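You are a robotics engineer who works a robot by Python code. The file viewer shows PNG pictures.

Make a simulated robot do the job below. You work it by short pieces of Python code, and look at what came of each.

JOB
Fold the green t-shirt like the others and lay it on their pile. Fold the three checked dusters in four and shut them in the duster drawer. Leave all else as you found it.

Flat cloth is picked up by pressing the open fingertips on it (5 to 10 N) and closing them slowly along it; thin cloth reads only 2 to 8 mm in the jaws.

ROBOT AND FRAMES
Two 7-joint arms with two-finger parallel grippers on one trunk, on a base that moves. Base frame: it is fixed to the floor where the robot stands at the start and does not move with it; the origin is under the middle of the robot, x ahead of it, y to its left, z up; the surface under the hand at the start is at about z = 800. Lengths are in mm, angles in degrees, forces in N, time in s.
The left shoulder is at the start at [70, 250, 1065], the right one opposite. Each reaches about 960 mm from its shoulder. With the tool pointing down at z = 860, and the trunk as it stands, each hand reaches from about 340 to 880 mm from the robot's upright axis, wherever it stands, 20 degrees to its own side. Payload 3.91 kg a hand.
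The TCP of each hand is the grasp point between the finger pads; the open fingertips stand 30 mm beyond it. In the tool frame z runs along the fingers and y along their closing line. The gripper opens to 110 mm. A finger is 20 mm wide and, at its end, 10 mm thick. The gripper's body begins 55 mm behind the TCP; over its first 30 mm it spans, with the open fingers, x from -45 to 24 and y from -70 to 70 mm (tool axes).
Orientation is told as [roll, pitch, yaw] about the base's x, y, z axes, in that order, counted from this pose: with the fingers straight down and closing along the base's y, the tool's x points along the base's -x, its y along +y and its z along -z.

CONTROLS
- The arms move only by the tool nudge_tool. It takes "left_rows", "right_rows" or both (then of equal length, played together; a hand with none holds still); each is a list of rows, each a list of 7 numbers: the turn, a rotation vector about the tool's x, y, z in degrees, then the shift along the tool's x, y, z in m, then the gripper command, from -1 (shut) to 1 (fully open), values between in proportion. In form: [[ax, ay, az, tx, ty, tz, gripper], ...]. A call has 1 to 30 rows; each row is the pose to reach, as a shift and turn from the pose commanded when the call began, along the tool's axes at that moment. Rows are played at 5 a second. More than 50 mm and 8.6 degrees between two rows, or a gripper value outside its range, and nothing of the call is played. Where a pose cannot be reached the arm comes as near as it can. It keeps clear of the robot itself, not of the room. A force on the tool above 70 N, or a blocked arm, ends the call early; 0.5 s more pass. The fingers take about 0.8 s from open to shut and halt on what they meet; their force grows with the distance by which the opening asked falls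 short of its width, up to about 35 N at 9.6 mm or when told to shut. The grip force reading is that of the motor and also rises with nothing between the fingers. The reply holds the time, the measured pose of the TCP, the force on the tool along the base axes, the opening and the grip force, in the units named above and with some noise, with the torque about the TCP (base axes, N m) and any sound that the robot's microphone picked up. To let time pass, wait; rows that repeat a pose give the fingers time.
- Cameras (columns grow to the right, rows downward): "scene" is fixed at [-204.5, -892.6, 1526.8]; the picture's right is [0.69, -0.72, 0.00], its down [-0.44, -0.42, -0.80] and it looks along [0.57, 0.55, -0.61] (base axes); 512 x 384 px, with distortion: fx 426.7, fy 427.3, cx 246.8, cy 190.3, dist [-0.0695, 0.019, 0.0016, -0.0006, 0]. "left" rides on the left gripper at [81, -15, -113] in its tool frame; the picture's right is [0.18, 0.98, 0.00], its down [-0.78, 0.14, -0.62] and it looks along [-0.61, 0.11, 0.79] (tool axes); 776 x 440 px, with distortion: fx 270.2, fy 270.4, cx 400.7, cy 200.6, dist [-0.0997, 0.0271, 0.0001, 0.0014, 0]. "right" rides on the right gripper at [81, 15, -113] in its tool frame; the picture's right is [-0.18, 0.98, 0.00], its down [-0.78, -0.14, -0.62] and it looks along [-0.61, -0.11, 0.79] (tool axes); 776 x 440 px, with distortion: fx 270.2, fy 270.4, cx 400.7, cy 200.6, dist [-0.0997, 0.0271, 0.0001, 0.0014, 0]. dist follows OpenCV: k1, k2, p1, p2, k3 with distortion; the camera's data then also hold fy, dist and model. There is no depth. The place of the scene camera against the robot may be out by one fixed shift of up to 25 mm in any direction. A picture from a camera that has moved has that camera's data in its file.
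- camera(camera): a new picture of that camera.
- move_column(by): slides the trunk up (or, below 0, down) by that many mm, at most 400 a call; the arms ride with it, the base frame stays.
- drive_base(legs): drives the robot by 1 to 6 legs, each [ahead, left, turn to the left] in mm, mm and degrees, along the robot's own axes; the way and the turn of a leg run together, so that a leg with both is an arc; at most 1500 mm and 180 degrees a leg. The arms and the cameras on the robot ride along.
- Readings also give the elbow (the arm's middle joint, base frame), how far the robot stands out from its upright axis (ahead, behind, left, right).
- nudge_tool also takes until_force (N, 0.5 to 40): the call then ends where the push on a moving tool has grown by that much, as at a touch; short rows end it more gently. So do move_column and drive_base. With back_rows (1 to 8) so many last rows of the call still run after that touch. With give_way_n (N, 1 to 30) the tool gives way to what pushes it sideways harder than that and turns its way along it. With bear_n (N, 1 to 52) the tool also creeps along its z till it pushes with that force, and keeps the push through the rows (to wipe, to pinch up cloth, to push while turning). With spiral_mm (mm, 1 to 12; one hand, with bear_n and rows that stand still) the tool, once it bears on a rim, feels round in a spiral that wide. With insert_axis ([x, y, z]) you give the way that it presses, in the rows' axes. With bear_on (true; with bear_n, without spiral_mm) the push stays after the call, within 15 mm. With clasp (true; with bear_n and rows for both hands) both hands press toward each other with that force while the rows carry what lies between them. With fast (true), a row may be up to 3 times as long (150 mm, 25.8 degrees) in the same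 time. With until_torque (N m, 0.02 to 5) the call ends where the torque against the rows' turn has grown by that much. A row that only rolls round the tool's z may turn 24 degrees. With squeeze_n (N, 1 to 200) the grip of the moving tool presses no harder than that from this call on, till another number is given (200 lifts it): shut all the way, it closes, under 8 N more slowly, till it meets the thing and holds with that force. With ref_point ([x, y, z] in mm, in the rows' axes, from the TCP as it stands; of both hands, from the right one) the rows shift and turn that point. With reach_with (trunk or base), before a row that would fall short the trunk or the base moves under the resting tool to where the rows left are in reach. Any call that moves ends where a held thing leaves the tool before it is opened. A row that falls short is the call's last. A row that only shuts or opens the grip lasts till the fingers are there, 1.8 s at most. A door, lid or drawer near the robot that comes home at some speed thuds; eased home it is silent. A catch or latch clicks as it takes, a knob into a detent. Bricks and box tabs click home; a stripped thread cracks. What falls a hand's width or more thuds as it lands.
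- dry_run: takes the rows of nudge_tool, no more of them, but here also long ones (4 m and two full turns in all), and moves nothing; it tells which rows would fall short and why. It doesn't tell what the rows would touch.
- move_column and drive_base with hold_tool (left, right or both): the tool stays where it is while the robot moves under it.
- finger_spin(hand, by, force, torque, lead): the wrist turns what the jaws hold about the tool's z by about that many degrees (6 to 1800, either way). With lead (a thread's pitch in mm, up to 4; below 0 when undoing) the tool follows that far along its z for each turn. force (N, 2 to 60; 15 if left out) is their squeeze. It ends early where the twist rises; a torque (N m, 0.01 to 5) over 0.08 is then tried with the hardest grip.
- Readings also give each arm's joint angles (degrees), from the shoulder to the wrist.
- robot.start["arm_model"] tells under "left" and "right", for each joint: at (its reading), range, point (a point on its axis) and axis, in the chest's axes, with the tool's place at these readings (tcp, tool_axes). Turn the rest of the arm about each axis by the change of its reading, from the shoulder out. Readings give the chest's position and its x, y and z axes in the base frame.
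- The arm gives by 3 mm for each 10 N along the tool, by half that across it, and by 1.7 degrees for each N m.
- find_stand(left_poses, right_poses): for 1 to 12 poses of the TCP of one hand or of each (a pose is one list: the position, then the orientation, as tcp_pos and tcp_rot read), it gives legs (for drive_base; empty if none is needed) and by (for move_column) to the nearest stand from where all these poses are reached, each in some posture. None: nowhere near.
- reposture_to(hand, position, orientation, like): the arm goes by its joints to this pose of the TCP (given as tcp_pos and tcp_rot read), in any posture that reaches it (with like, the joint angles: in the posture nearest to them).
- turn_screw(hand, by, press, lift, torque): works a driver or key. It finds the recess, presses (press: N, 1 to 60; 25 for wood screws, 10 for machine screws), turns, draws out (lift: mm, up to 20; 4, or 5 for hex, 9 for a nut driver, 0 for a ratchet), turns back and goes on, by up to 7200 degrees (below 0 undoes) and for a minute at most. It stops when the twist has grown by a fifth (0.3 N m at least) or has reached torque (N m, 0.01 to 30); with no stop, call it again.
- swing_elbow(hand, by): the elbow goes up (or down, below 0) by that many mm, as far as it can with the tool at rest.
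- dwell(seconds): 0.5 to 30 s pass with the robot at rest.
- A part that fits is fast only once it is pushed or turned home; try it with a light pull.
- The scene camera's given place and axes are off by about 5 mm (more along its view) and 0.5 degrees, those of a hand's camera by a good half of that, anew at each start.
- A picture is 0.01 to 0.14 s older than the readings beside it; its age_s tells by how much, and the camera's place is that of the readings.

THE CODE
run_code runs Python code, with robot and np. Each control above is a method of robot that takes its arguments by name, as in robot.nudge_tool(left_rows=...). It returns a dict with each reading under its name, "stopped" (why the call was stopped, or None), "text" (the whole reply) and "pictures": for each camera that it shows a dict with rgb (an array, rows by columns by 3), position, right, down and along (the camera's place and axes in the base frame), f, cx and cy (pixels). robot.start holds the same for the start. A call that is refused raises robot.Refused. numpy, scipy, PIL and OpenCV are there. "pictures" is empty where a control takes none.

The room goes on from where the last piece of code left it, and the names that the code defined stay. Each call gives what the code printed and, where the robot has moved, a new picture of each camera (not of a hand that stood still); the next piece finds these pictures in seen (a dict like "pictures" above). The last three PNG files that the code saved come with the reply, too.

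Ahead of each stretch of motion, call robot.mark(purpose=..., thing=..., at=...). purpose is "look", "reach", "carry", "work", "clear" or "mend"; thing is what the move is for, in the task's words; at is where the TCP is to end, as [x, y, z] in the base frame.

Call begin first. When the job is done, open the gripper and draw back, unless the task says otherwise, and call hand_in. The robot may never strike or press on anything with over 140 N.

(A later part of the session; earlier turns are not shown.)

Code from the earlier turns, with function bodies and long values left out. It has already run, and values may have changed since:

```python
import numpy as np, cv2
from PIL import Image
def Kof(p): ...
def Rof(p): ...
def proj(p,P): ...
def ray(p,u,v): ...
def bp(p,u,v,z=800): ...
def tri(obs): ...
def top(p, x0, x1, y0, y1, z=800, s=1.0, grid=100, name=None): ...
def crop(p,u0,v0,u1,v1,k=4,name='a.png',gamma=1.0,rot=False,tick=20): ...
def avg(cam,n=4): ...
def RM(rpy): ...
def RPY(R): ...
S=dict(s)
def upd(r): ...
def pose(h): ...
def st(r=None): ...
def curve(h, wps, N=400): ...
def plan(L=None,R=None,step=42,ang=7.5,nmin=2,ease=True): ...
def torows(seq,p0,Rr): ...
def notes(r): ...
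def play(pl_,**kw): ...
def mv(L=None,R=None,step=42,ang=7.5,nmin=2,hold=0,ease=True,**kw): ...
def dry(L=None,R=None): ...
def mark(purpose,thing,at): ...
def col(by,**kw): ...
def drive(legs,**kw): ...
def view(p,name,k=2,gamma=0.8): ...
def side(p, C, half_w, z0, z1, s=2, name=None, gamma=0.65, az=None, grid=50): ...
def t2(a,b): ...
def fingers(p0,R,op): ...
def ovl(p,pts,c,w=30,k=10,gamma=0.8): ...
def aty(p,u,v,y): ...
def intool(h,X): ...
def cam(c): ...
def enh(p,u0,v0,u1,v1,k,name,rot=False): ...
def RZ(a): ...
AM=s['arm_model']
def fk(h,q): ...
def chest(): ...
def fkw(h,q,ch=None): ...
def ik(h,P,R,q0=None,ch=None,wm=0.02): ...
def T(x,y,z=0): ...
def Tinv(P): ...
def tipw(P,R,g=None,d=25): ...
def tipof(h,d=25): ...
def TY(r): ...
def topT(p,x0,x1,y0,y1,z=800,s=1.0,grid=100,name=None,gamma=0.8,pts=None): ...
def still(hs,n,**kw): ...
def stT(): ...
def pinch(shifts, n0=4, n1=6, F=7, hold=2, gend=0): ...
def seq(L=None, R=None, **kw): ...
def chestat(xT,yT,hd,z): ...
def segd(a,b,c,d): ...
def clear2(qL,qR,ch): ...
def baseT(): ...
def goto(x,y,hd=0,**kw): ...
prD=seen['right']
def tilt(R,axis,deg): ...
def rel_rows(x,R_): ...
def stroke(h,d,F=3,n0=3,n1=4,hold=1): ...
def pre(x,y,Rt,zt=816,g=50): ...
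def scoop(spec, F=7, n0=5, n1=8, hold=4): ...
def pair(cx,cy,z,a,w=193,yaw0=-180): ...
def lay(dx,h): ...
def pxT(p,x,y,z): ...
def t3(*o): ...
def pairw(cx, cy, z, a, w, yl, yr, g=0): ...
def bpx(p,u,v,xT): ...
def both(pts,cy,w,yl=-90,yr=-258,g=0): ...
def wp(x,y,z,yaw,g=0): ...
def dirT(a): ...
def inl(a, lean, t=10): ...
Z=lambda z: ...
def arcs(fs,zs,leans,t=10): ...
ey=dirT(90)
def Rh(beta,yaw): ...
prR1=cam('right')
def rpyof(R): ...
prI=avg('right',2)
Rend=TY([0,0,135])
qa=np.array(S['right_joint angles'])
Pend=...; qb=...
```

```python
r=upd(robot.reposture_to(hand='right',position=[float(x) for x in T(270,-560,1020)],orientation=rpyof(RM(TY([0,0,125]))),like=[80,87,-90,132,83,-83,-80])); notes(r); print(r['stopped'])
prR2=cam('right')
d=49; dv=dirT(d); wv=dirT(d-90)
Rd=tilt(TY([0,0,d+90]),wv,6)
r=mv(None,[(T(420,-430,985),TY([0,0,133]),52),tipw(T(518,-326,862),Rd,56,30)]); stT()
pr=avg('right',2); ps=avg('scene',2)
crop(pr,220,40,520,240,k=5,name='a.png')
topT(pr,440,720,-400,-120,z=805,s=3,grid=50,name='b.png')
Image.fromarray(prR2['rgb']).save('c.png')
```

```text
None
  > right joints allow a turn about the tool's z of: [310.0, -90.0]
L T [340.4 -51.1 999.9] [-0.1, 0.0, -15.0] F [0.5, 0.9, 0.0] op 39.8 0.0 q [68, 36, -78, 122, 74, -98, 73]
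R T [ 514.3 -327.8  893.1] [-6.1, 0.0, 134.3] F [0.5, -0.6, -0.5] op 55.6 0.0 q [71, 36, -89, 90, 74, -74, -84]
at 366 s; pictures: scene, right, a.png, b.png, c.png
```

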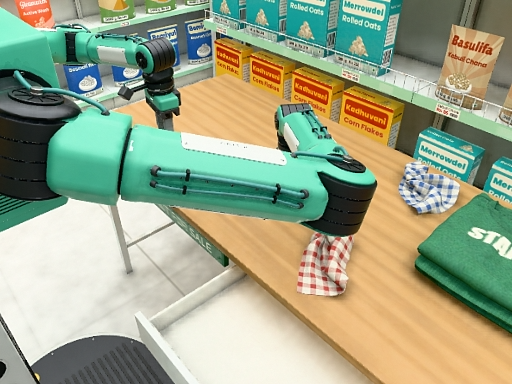

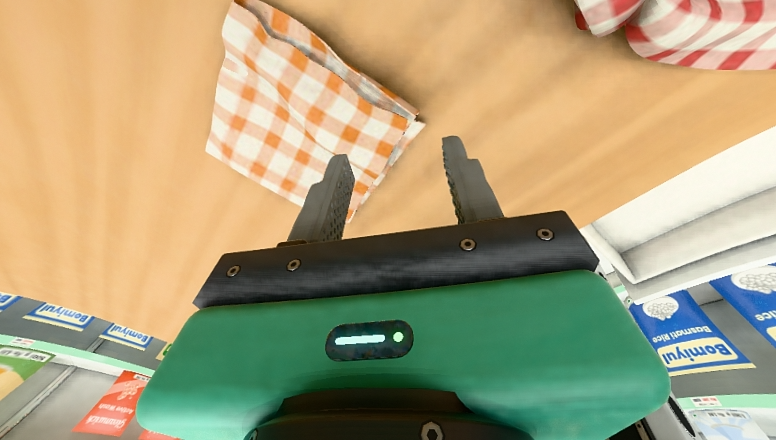

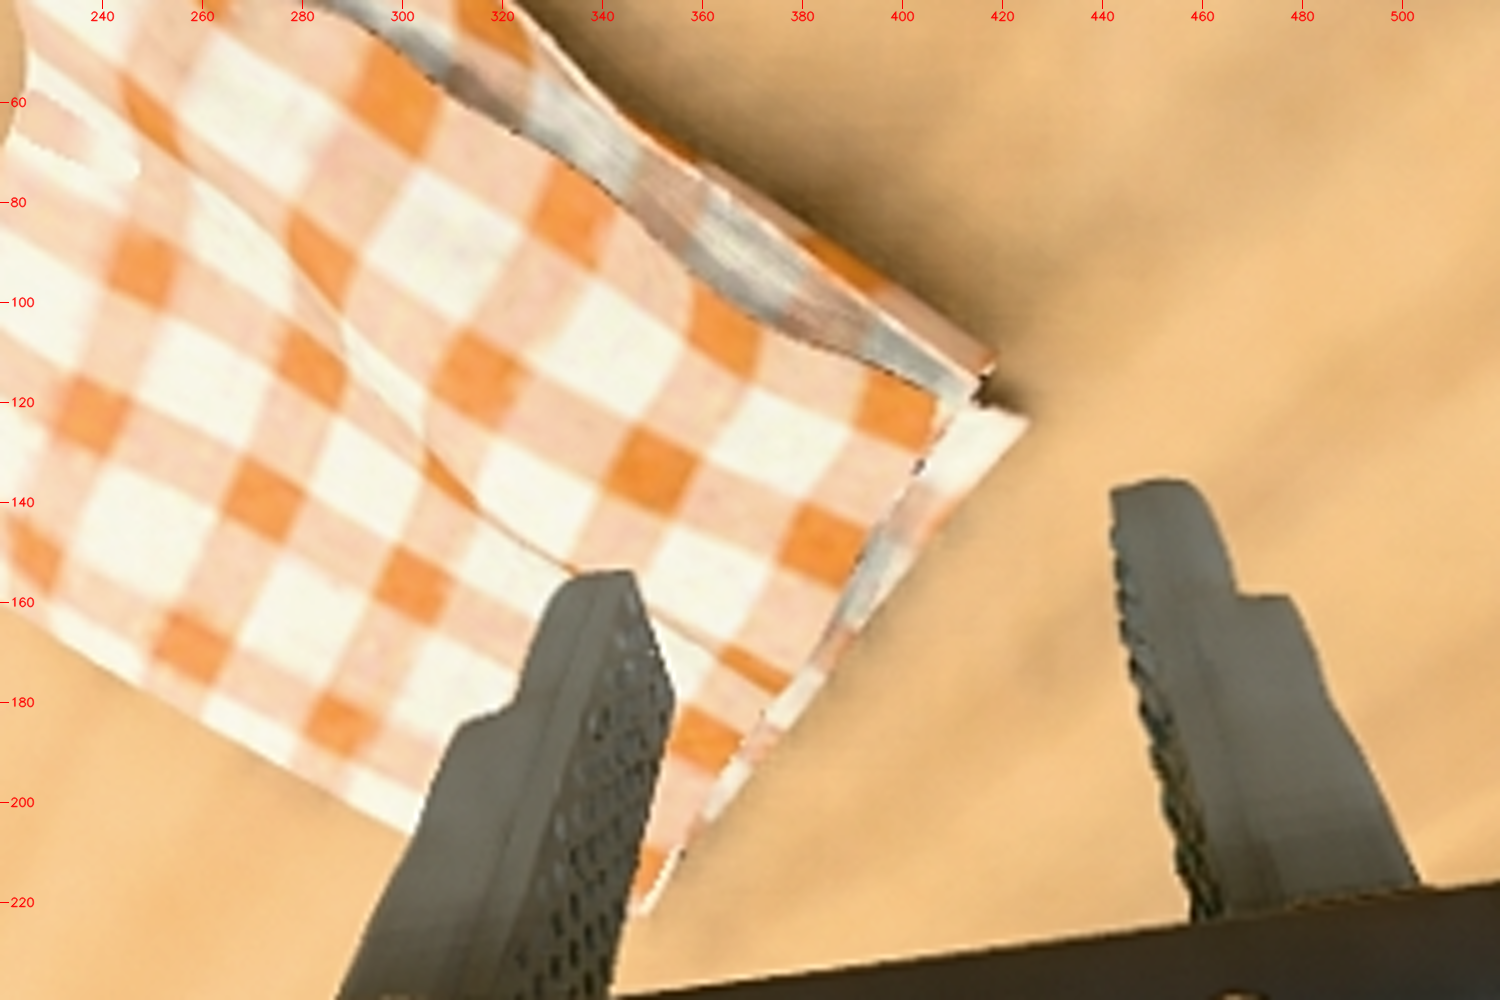

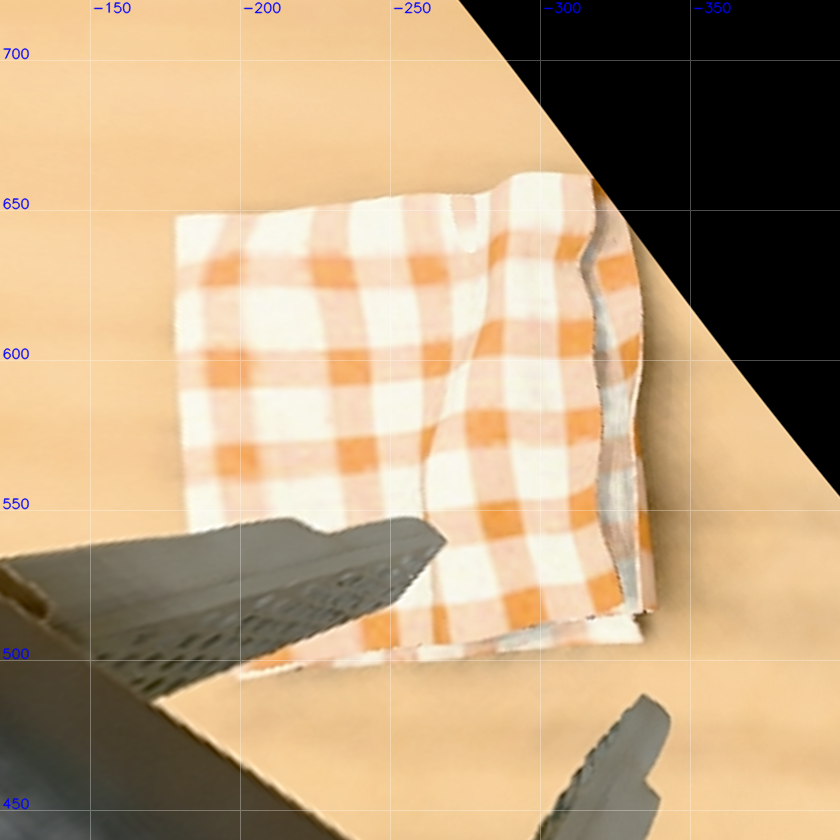

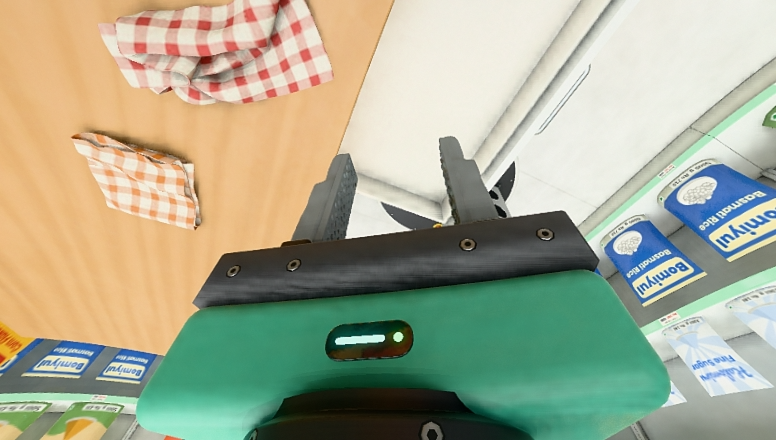

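```python
Rd=tilt(TY([0,0,d+90]),wv,4.7)
r=mv(None,[tipw(T(524,-323,812),Rd,54,30)],step=28)
r=scoop({'right':(wv,5.0,dv*19)},F=7,n0=4,n1=8,hold=3); stT()
t_=tipof('right',30); print(Tinv(t_).round(1))
mark('carry','orange checked duster',T(130,-880,735))
r=mv(None,[tipw(t_+Z(55)+dv*8,tilt(TY([0,0,d+90]),wv,10),0,30)],step=28); stT()
pr=cam('right'); pl=cam('left')
crop(pr,220,20,520,240,k=4,name='a.png'); u0,v0=pxT(pl,530,-310,830); print(u0,v0)
crop(pl,int(max(u0-80,0)),int(max(v0-70,0)),int(u0+110),int(v0+70),k=6,name='b.png',rot=True)
```

```text
> right joints allow a turn about the tool's z of: [310.0, -80.0]
  > right joints allow a turn about the tool's z of: [310.0, -90.0]
L T [340.3 -51.1 999.9] [-0.1, 0.0, -15.0] F [-0.3, 0.3, -0.3] op 39.8 0.0 q [68, 36, -78, 122, 75, -98, 72]
R T [ 532.  -316.8  832.7] [-16.5, 0.0, 134.4] F [-2.4, -1.7, 5.3] op 7.3 4.0 q [64, 36, -87, 86, 68, -59, -86]
[ 537.5 -310.3  803.9]
  > right joints allow a turn about the tool's z of: [310.0, -90.0]
L T [340.7 -50.9 999.8] [-0.1, 0.0, -15.0] F [-0.4, 0.3, 0.8] op 39.8 0.0 q [68, 36, -78, 122, 75, -98, 73]
R T [ 537.8 -307.1  886.7] [-10.5, -0.2, 134.0] F [0.1, -0.7, -0.1] op 4.8 34.9 q [69, 34, -86, 87, 72, -70, -85]
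228.4586600696802 227.8426891971634
at 373 s; pictures: scene, right, a.png, b.png
```

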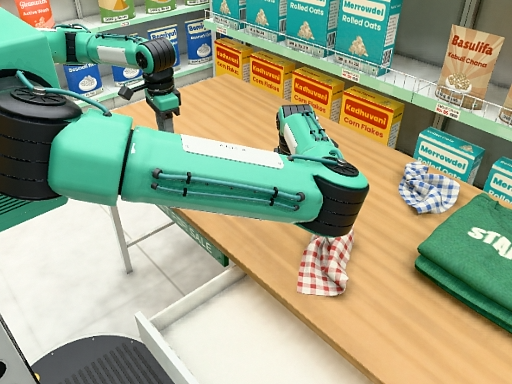

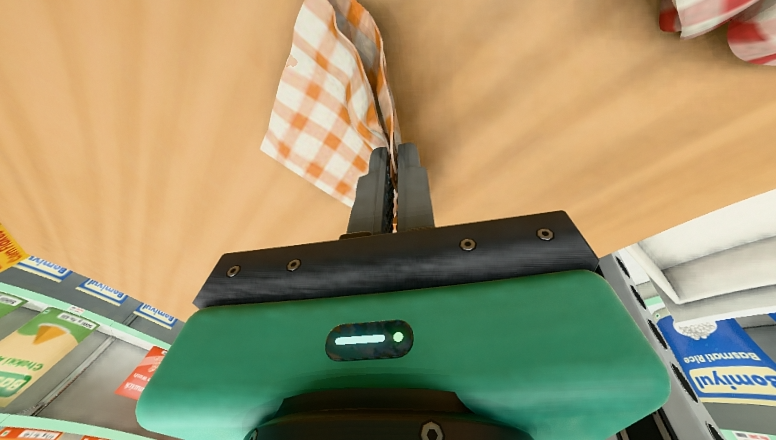

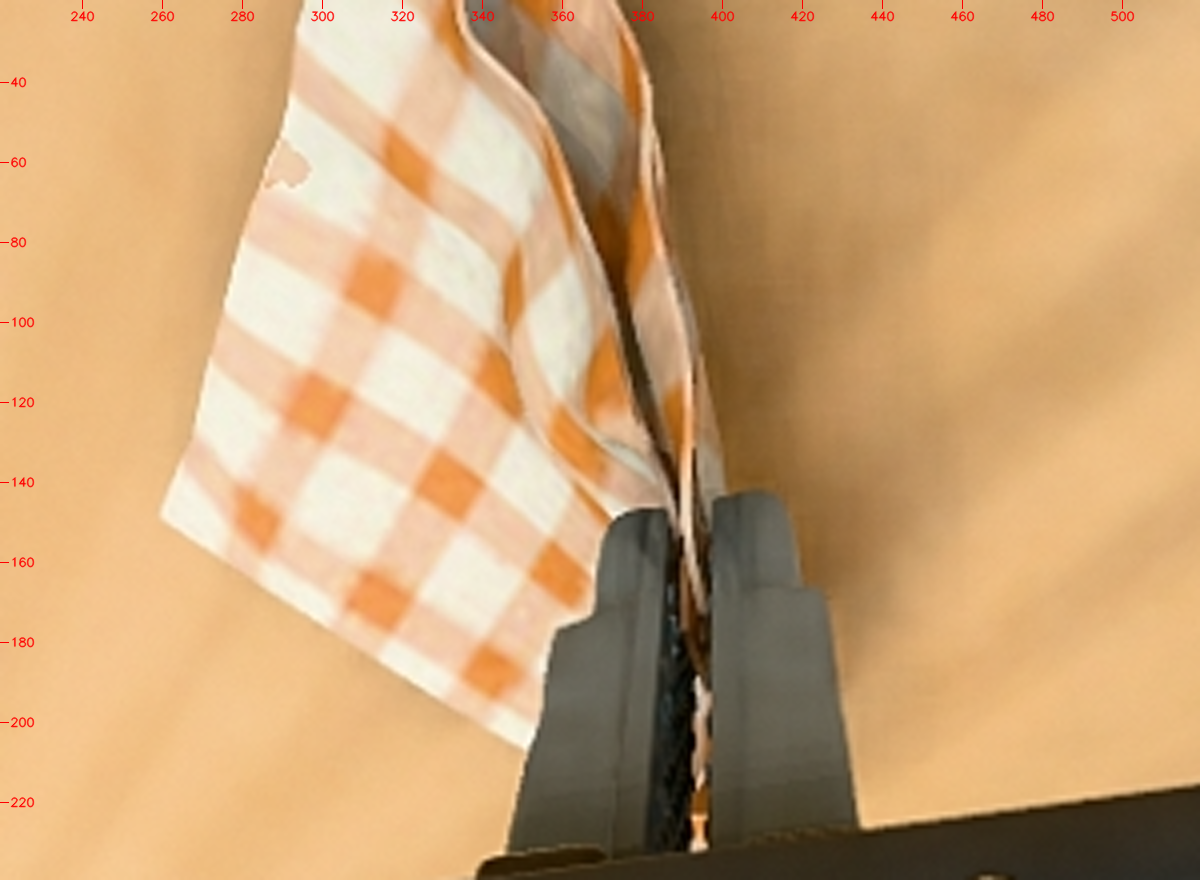

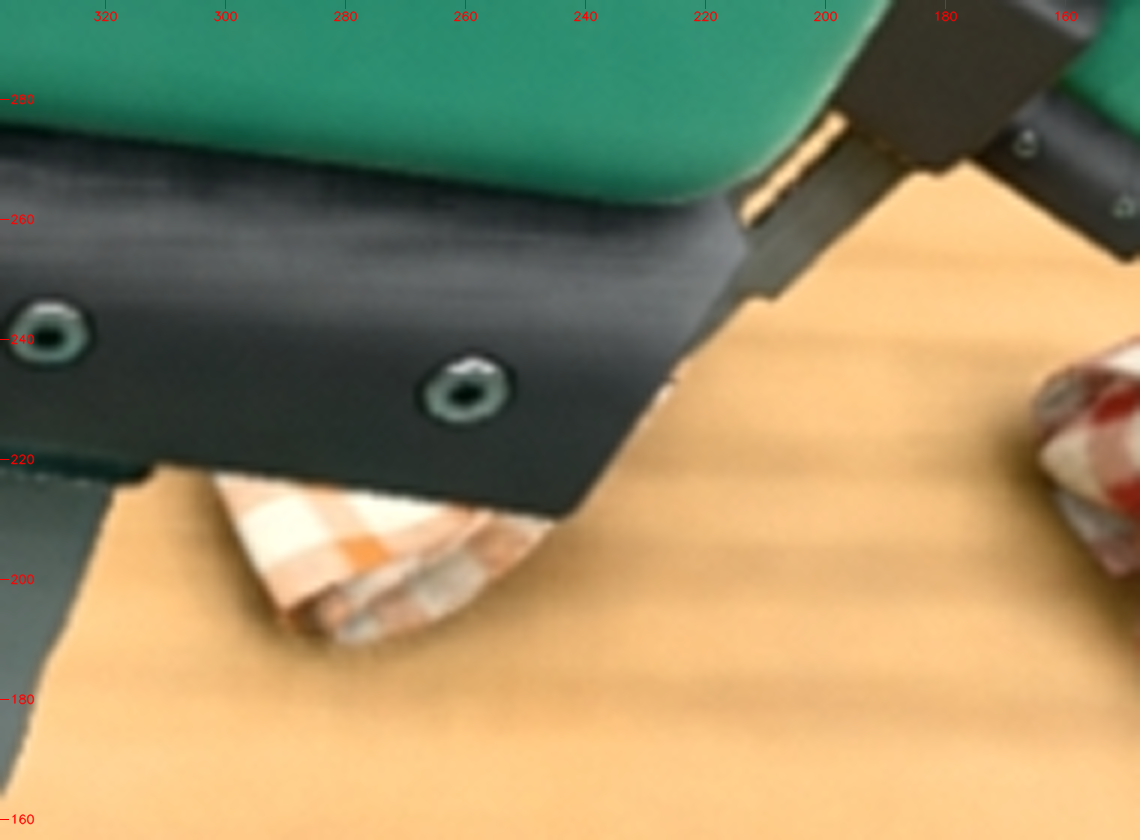

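```python
ps=avg('scene',3)
crop(ps,120,250,280,384,k=7,name='a.png',gamma=2.2)
crop(prR2,330,0,650,240,k=4,name='b.png',gamma=2.5)
crop(pr,560,110,776,330,k=4,name='c.png',gamma=2.5)
```

```text
at 373 s; pictures: a.png, b.png, c.png
```

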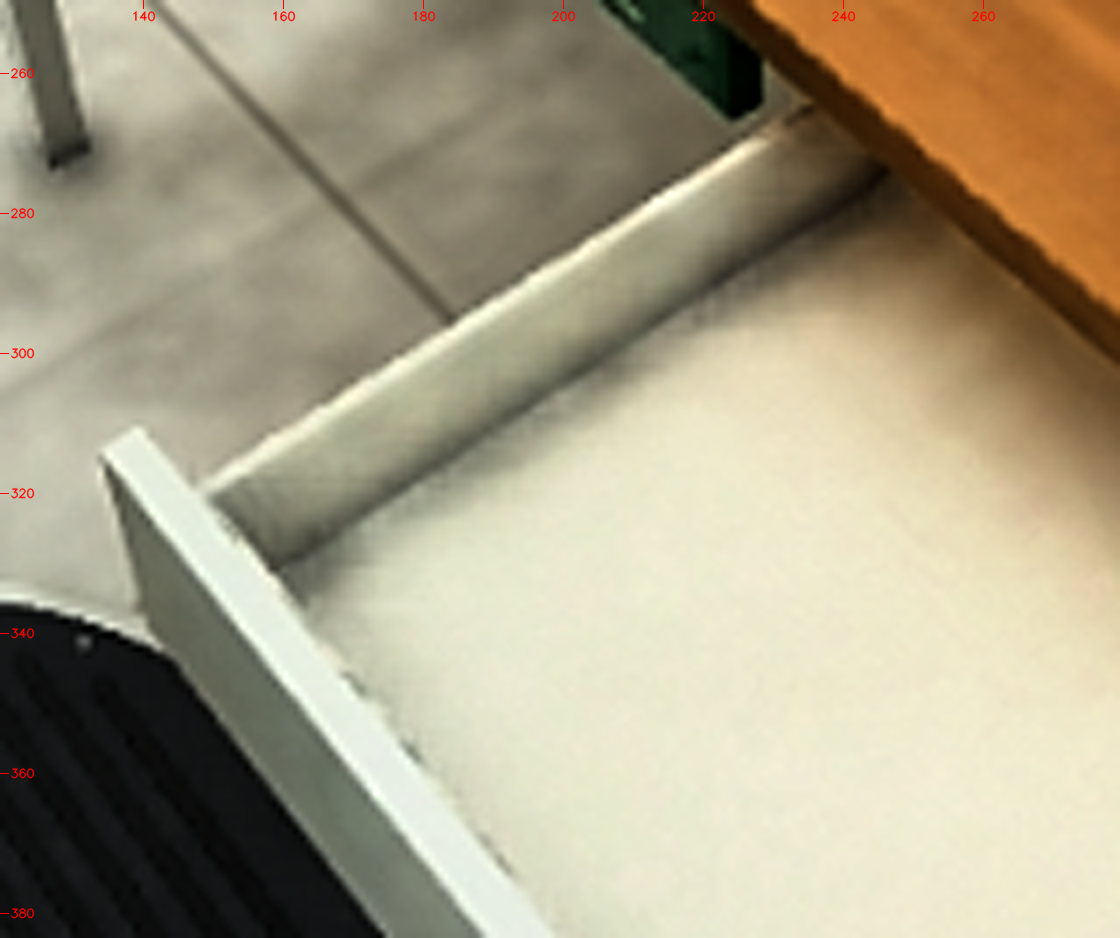

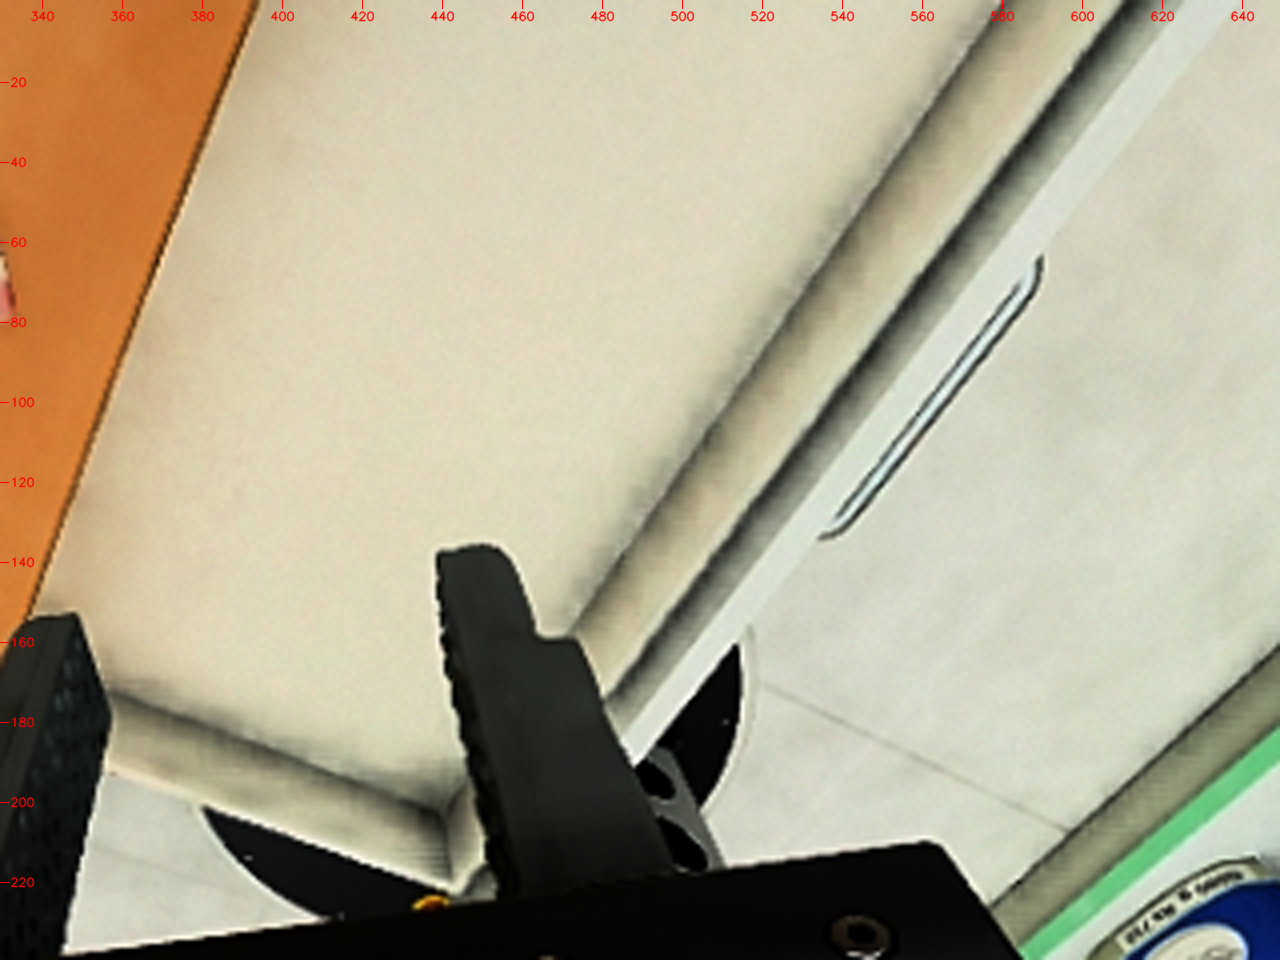

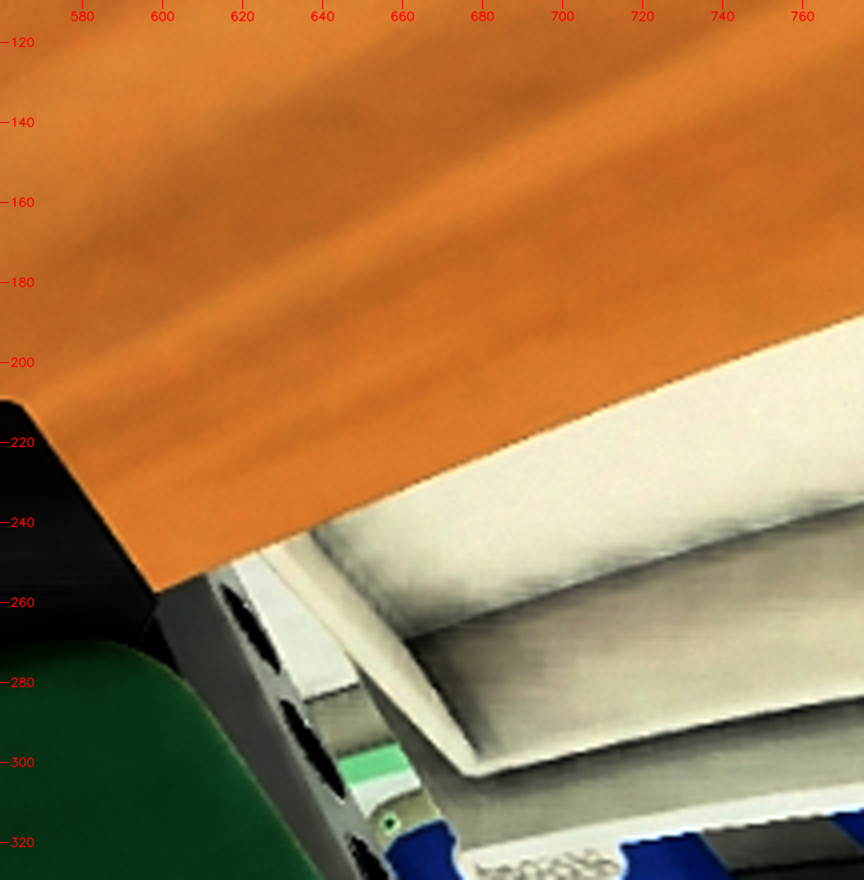

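```python
fc=t3((prR2,441,204),(pr,661,269))
tc=t3((prR2,443,222),(pr,679,301))
for z in (690,700): print(z,[Tinv(bp(ps,u_,v_,z)).round() for u_,v_ in ((160,330),(200,304),(244,275))])
print([Tinv(bp(ps,u_,v_,tc[2])).round() for u_,v_ in ((150,320),(200,287),(230,268))])
print([bpx(ps,u_,v_,50).round() for u_,v_ in ((134,315),(141,339))])
```

```text
[  79. -347.  689.] [1.4, 1.4]
[  80. -344.  743.] [0.7, 0.7]
690 [array([ 100., -344.,  690.]), array([ 213., -345.,  690.]), array([ 352., -346.,  690.])]
700 [array([  97., -351.,  700.]), array([ 208., -352.,  700.]), array([ 347., -352.,  700.])]
[array([  83., -344.,  743.]), array([ 220., -341.,  743.]), array([ 311., -342.,  743.])]
[array([  50., -349.,  795.]), array([  50., -352.,  713.])]
at 373 s; pictures: none, as the robot has not moved
```

```python
def tp(x,y,z,az,g=0,lean=0): return tipw(T(x,y,z),tilt(TY([0,0,az+90]),dirT(az-90),lean),g,30)
W=[tp(548,-305,960,47,0,4),tp(505,-370,1045,42),tp(390,-530,1058,36),tp(272,-680,1020,30),tp(252,-712,930,30),tp(245,-718,850,32),tp(205,-762,790,39),tp(165,-803,742,44),tp(137,-833,712,45)]
dry(None,W)
r=mv(None,W[:5],step=36); stT()
pr=cam('right'); ps=cam('scene'); crop(pr,220,0,560,240,k=4,name='a.png')
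```

```text
every row is in reach
  > right joints allow a turn about the tool's z of: [270.0, -70.0]
L T [341.1 -51.8 998.9] [-0.1, 0.0, -15.0] F [1.1, -0.1, 0.0] op 39.8 0.2 q [68, 36, -78, 122, 75, -98, 72]
R T [ 253.4 -711.9  960.4] [0.1, 0.2, 115.1] F [0.3, -0.2, -0.1] op 4.7 34.9 q [70, 99, -90, 118, 83, -70, -100]
at 379 s; pictures: scene, right, a.png
```

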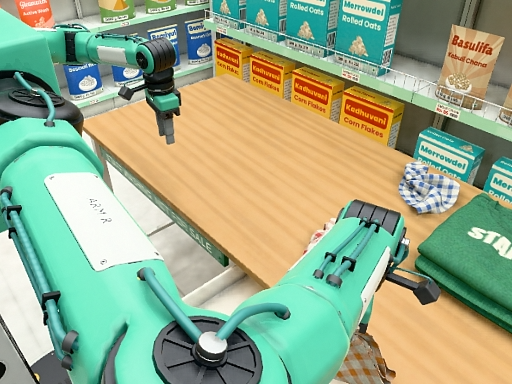

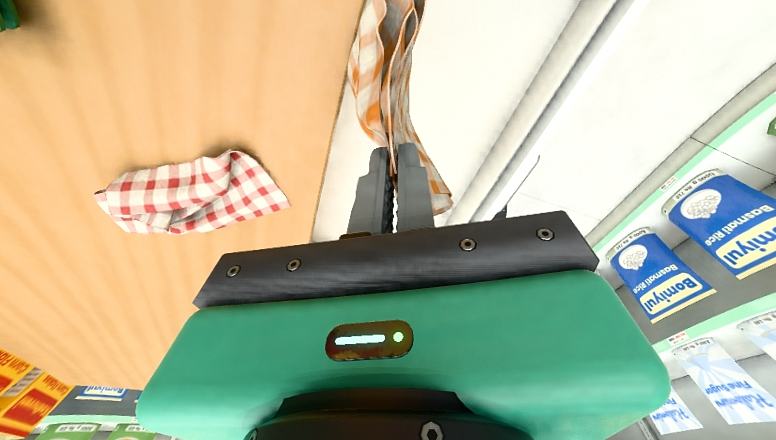

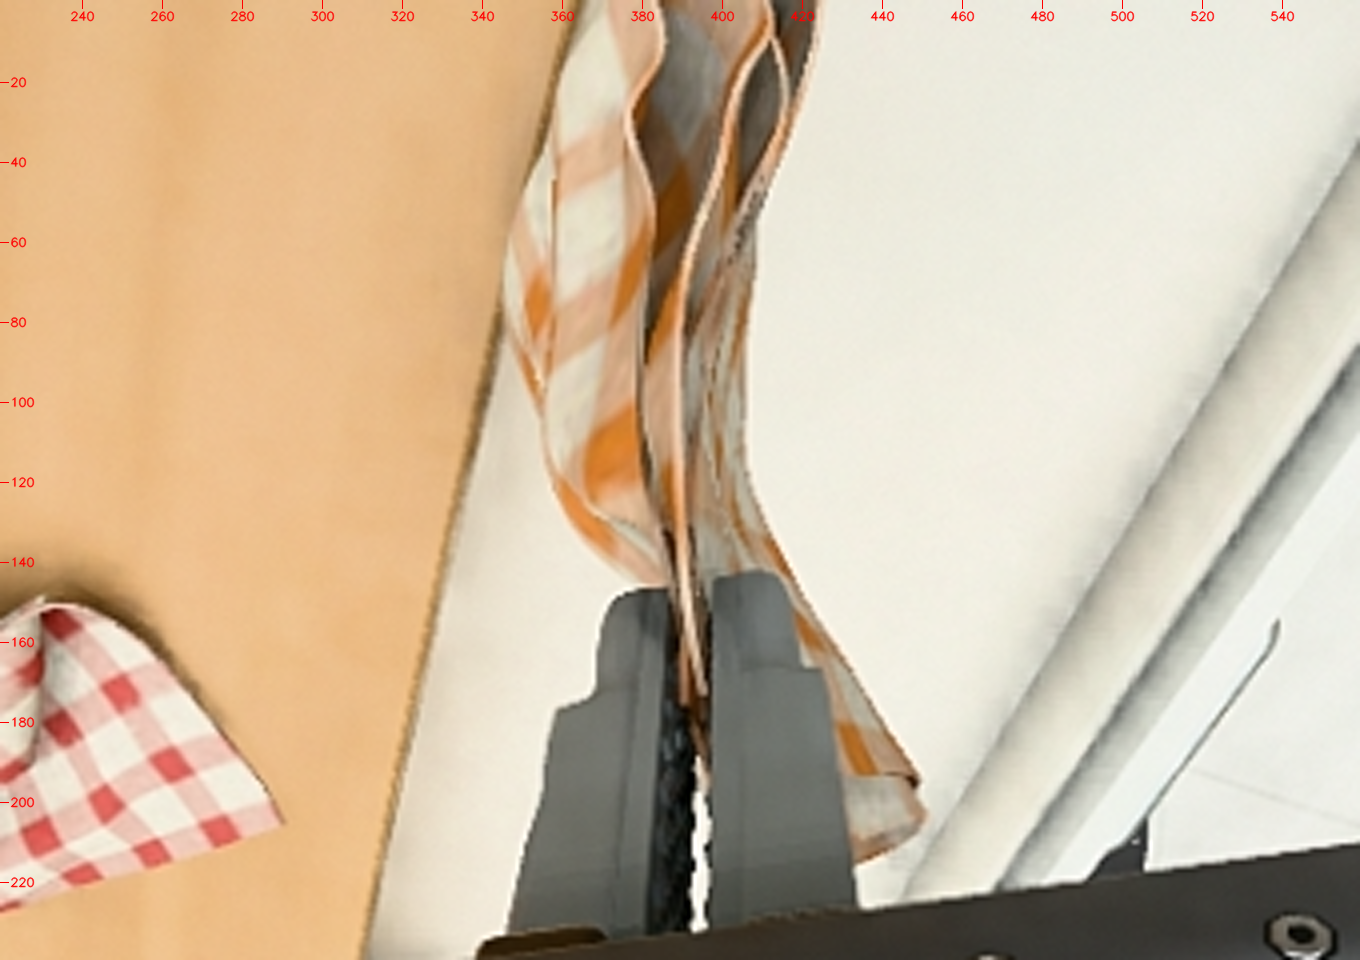

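```python
r=mv(None,W[5:],step=26); stT()
pr=avg('right',2); crop(pr,120,0,560,260,k=3,name='a.png',gamma=1.6)
topT(pr,60,340,-930,-650,z=697,s=3,grid=50,name='b.png',gamma=1.5)
```

```text
> right joints allow a turn about the tool's z of: [310.0, -30.0]
L T [341.  -51.8 999. ] [-0.1, 0.0, -15.0] F [0.2, -0.3, 0.4] op 39.8 0.0 q [68, 36, -78, 122, 75, -98, 72]
R T [ 136.  -832.5  739.8] [-0.3, -0.3, 130.1] F [0.5, -0.6, -0.6] op 4.8 35.0 q [48, 92, -109, 92, 90, -29, -136]
at 382 s; pictures: scene, right, a.png, b.png
```

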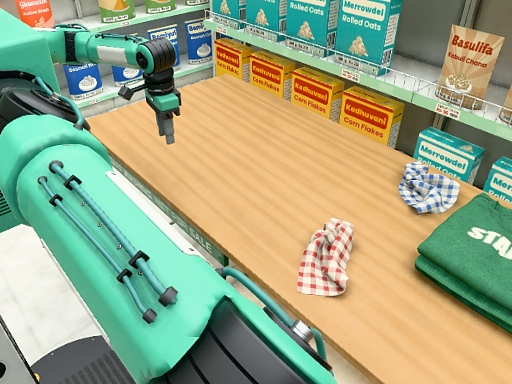

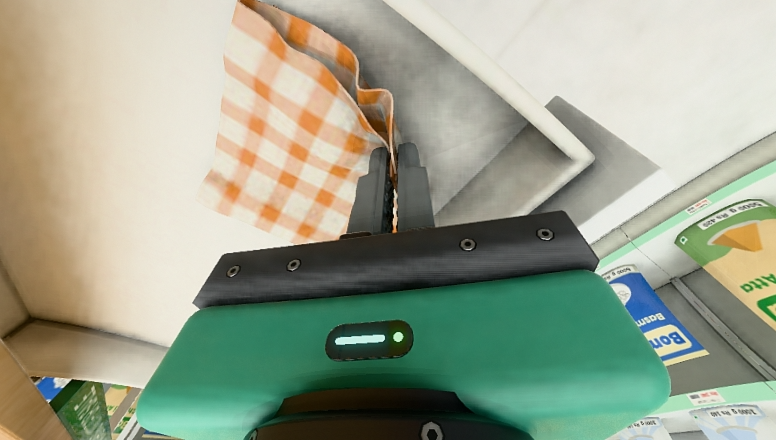

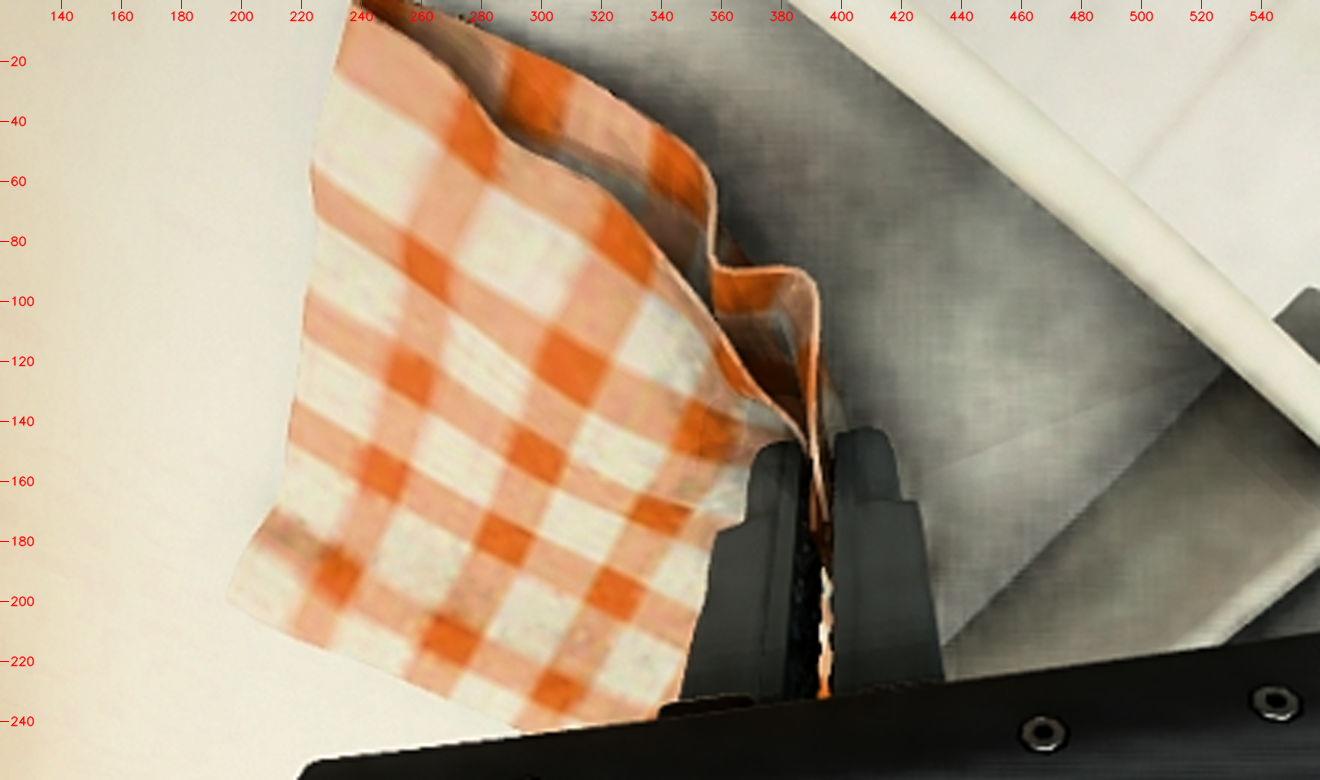

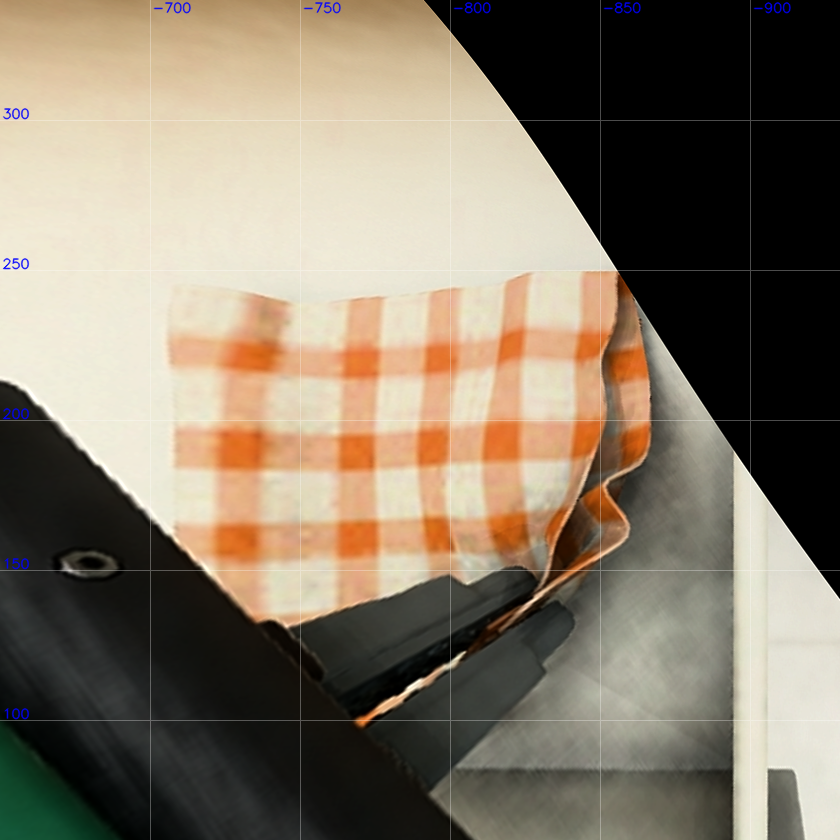

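```python
mark('clear','orange checked duster',T(170,-800,930))
def release(x,y,z,az=45):
    dv=dirT(az); P=T(x,y,z); R=RM(TY([0,0,az+90]))
    rows=[(P-dv*5,14),(P-dv*12-Z(1),26),(P-dv*19-Z(2)-ey*2,27),(P-dv*27-Z(3)-ey*5,27),(P-dv*29-ey*6+Z(8),27),(P-dv*29-ey*6+Z(40),28),(P-dv*25+Z(85),30)]
    return seq(None,[tipw(p,R,g,30) for p,g in rows])
r=release(137,-833,710)
r=mv(None,[tp(150,-815,870,45,36),tp(190,-780,930,40,40)]); stT()
pr=avg('right',2); crop(pr,220,0,560,240,k=4,name='a.png',gamma=1.5)
topT(pr,60,340,-930,-650,z=699,s=3,grid=50,name='b.png',gamma=1.5)
```

```text
> right joints allow a turn about the tool's z of: [310.0, -30.0]
  > right joints allow a turn about the tool's z of: [290.0, -40.0]
L T [341.  -51.8 999.3] [-0.1, 0.0, -15.0] F [0.4, -0.1, -0.2] op 39.8 0.1 q [68, 36, -78, 122, 74, -98, 72]
R T [ 188.7 -778.9  959. ] [0.4, 0.0, 125.4] F [0.5, -0.5, 0.4] op 39.7 0.0 q [55, 110, -84, 115, 89, -61, -123]
at 385 s; pictures: scene, right, a.png, b.png
```

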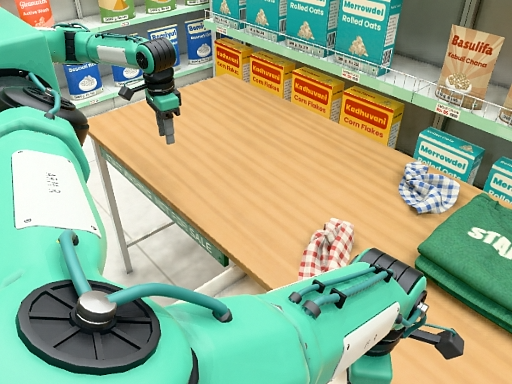

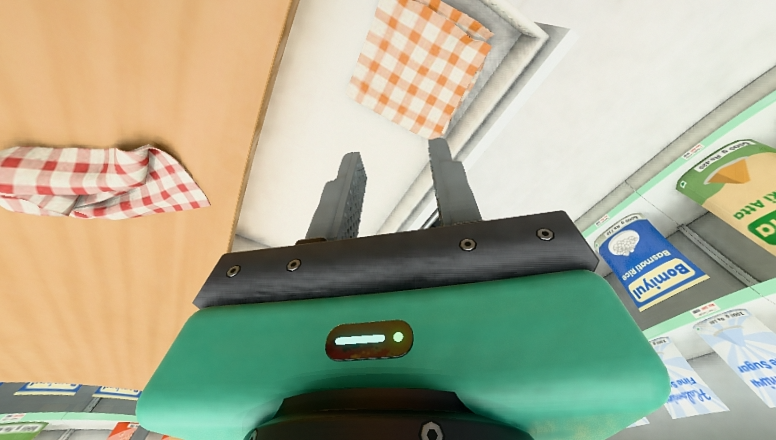

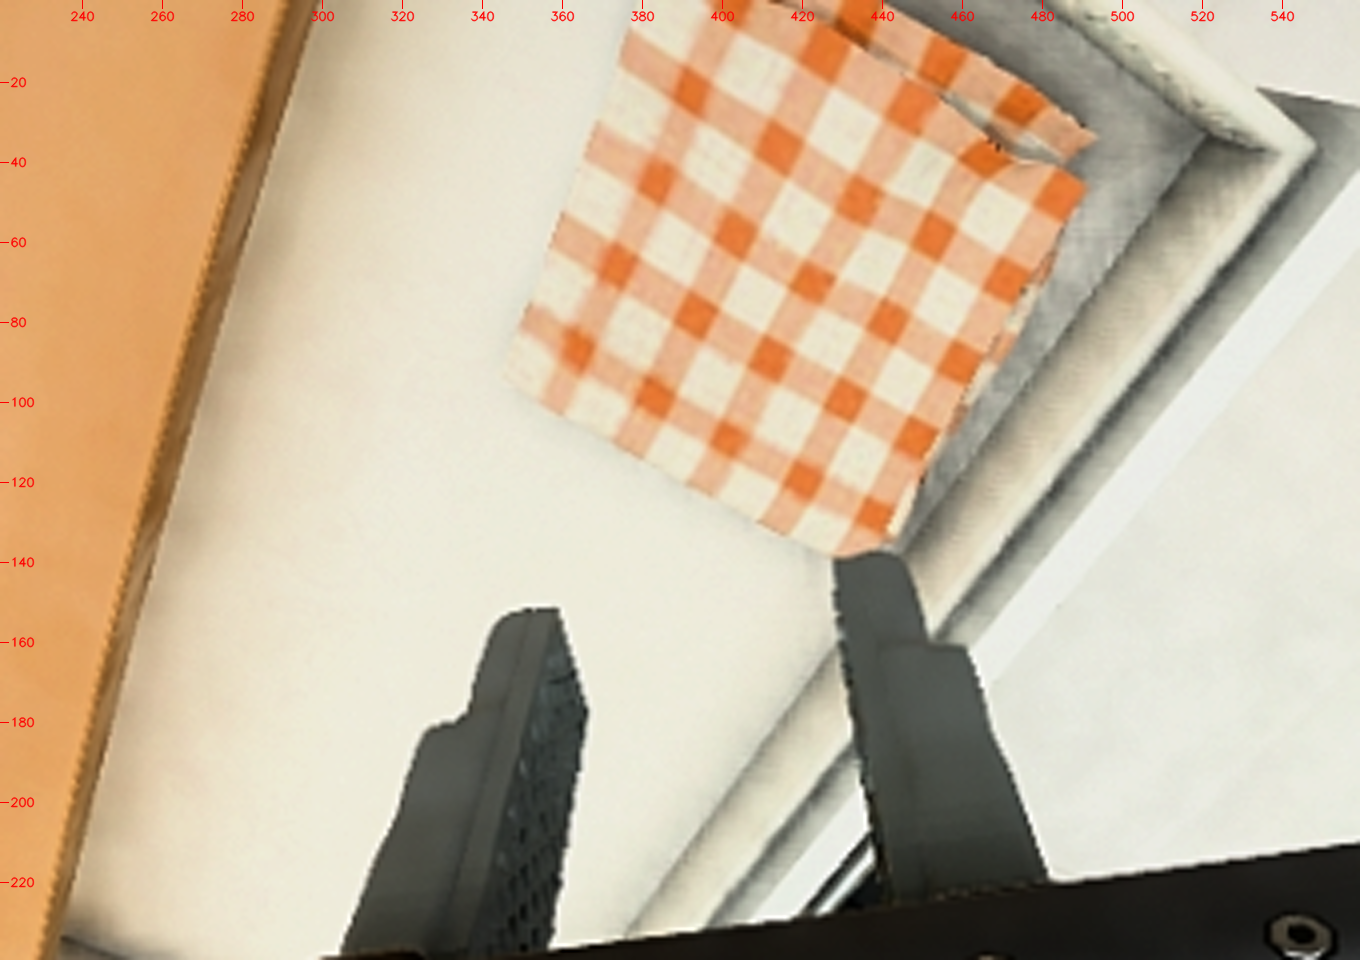

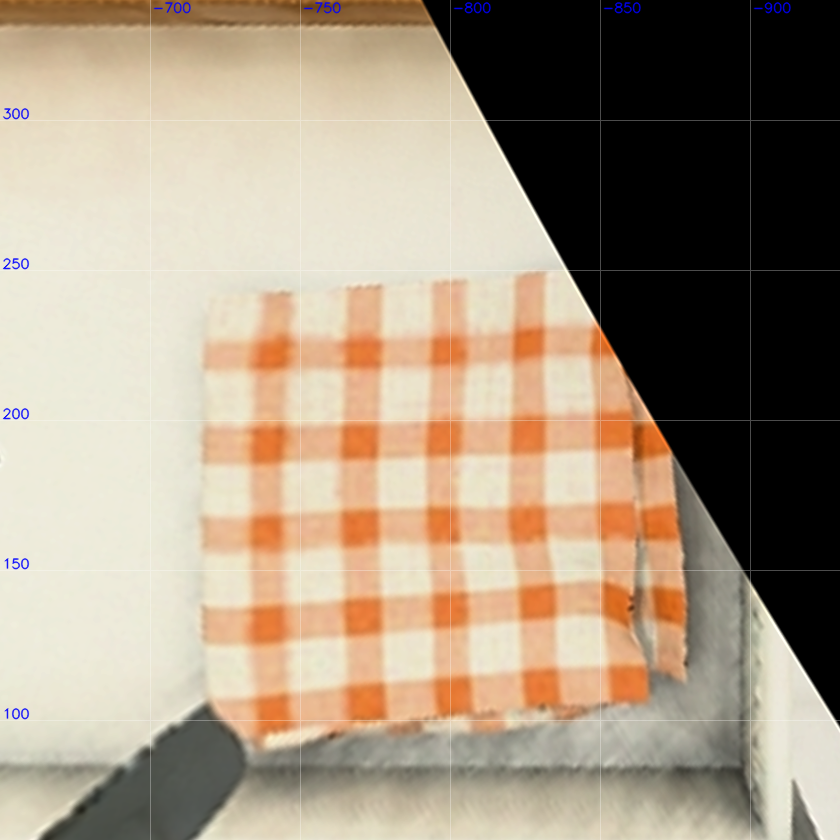

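```python
prR3=pr
ps=avg('scene',4)
a_=topT(prR1,320,600,-660,-400,z=812,s=3.2,grid=50); b_=topT(prR2,320,600,-660,-400,z=812,s=3.2,grid=50)
Image.fromarray(np.hstack([a_,b_])).save('a.png')
a_=topT(prD,320,600,-660,-400,z=812,s=3.2,grid=50); b_=topT(prI,320,600,-660,-400,z=812,s=3.2,grid=50)
Image.fromarray(np.hstack([a_,b_])).save('b.png')
crop(prR1,280,0,460,165,k=7,name='c.png')
for q in (prR1,prR2,prD,prI): print(Tinv(q['position']).round())
```

```text
[ 555. -562. 1188.]
[ 305. -634. 1134.]
[ 696. -337. 1101.]
[ 166. -839. 1070.]
at 385 s; pictures: a.png, b.png, c.png
```

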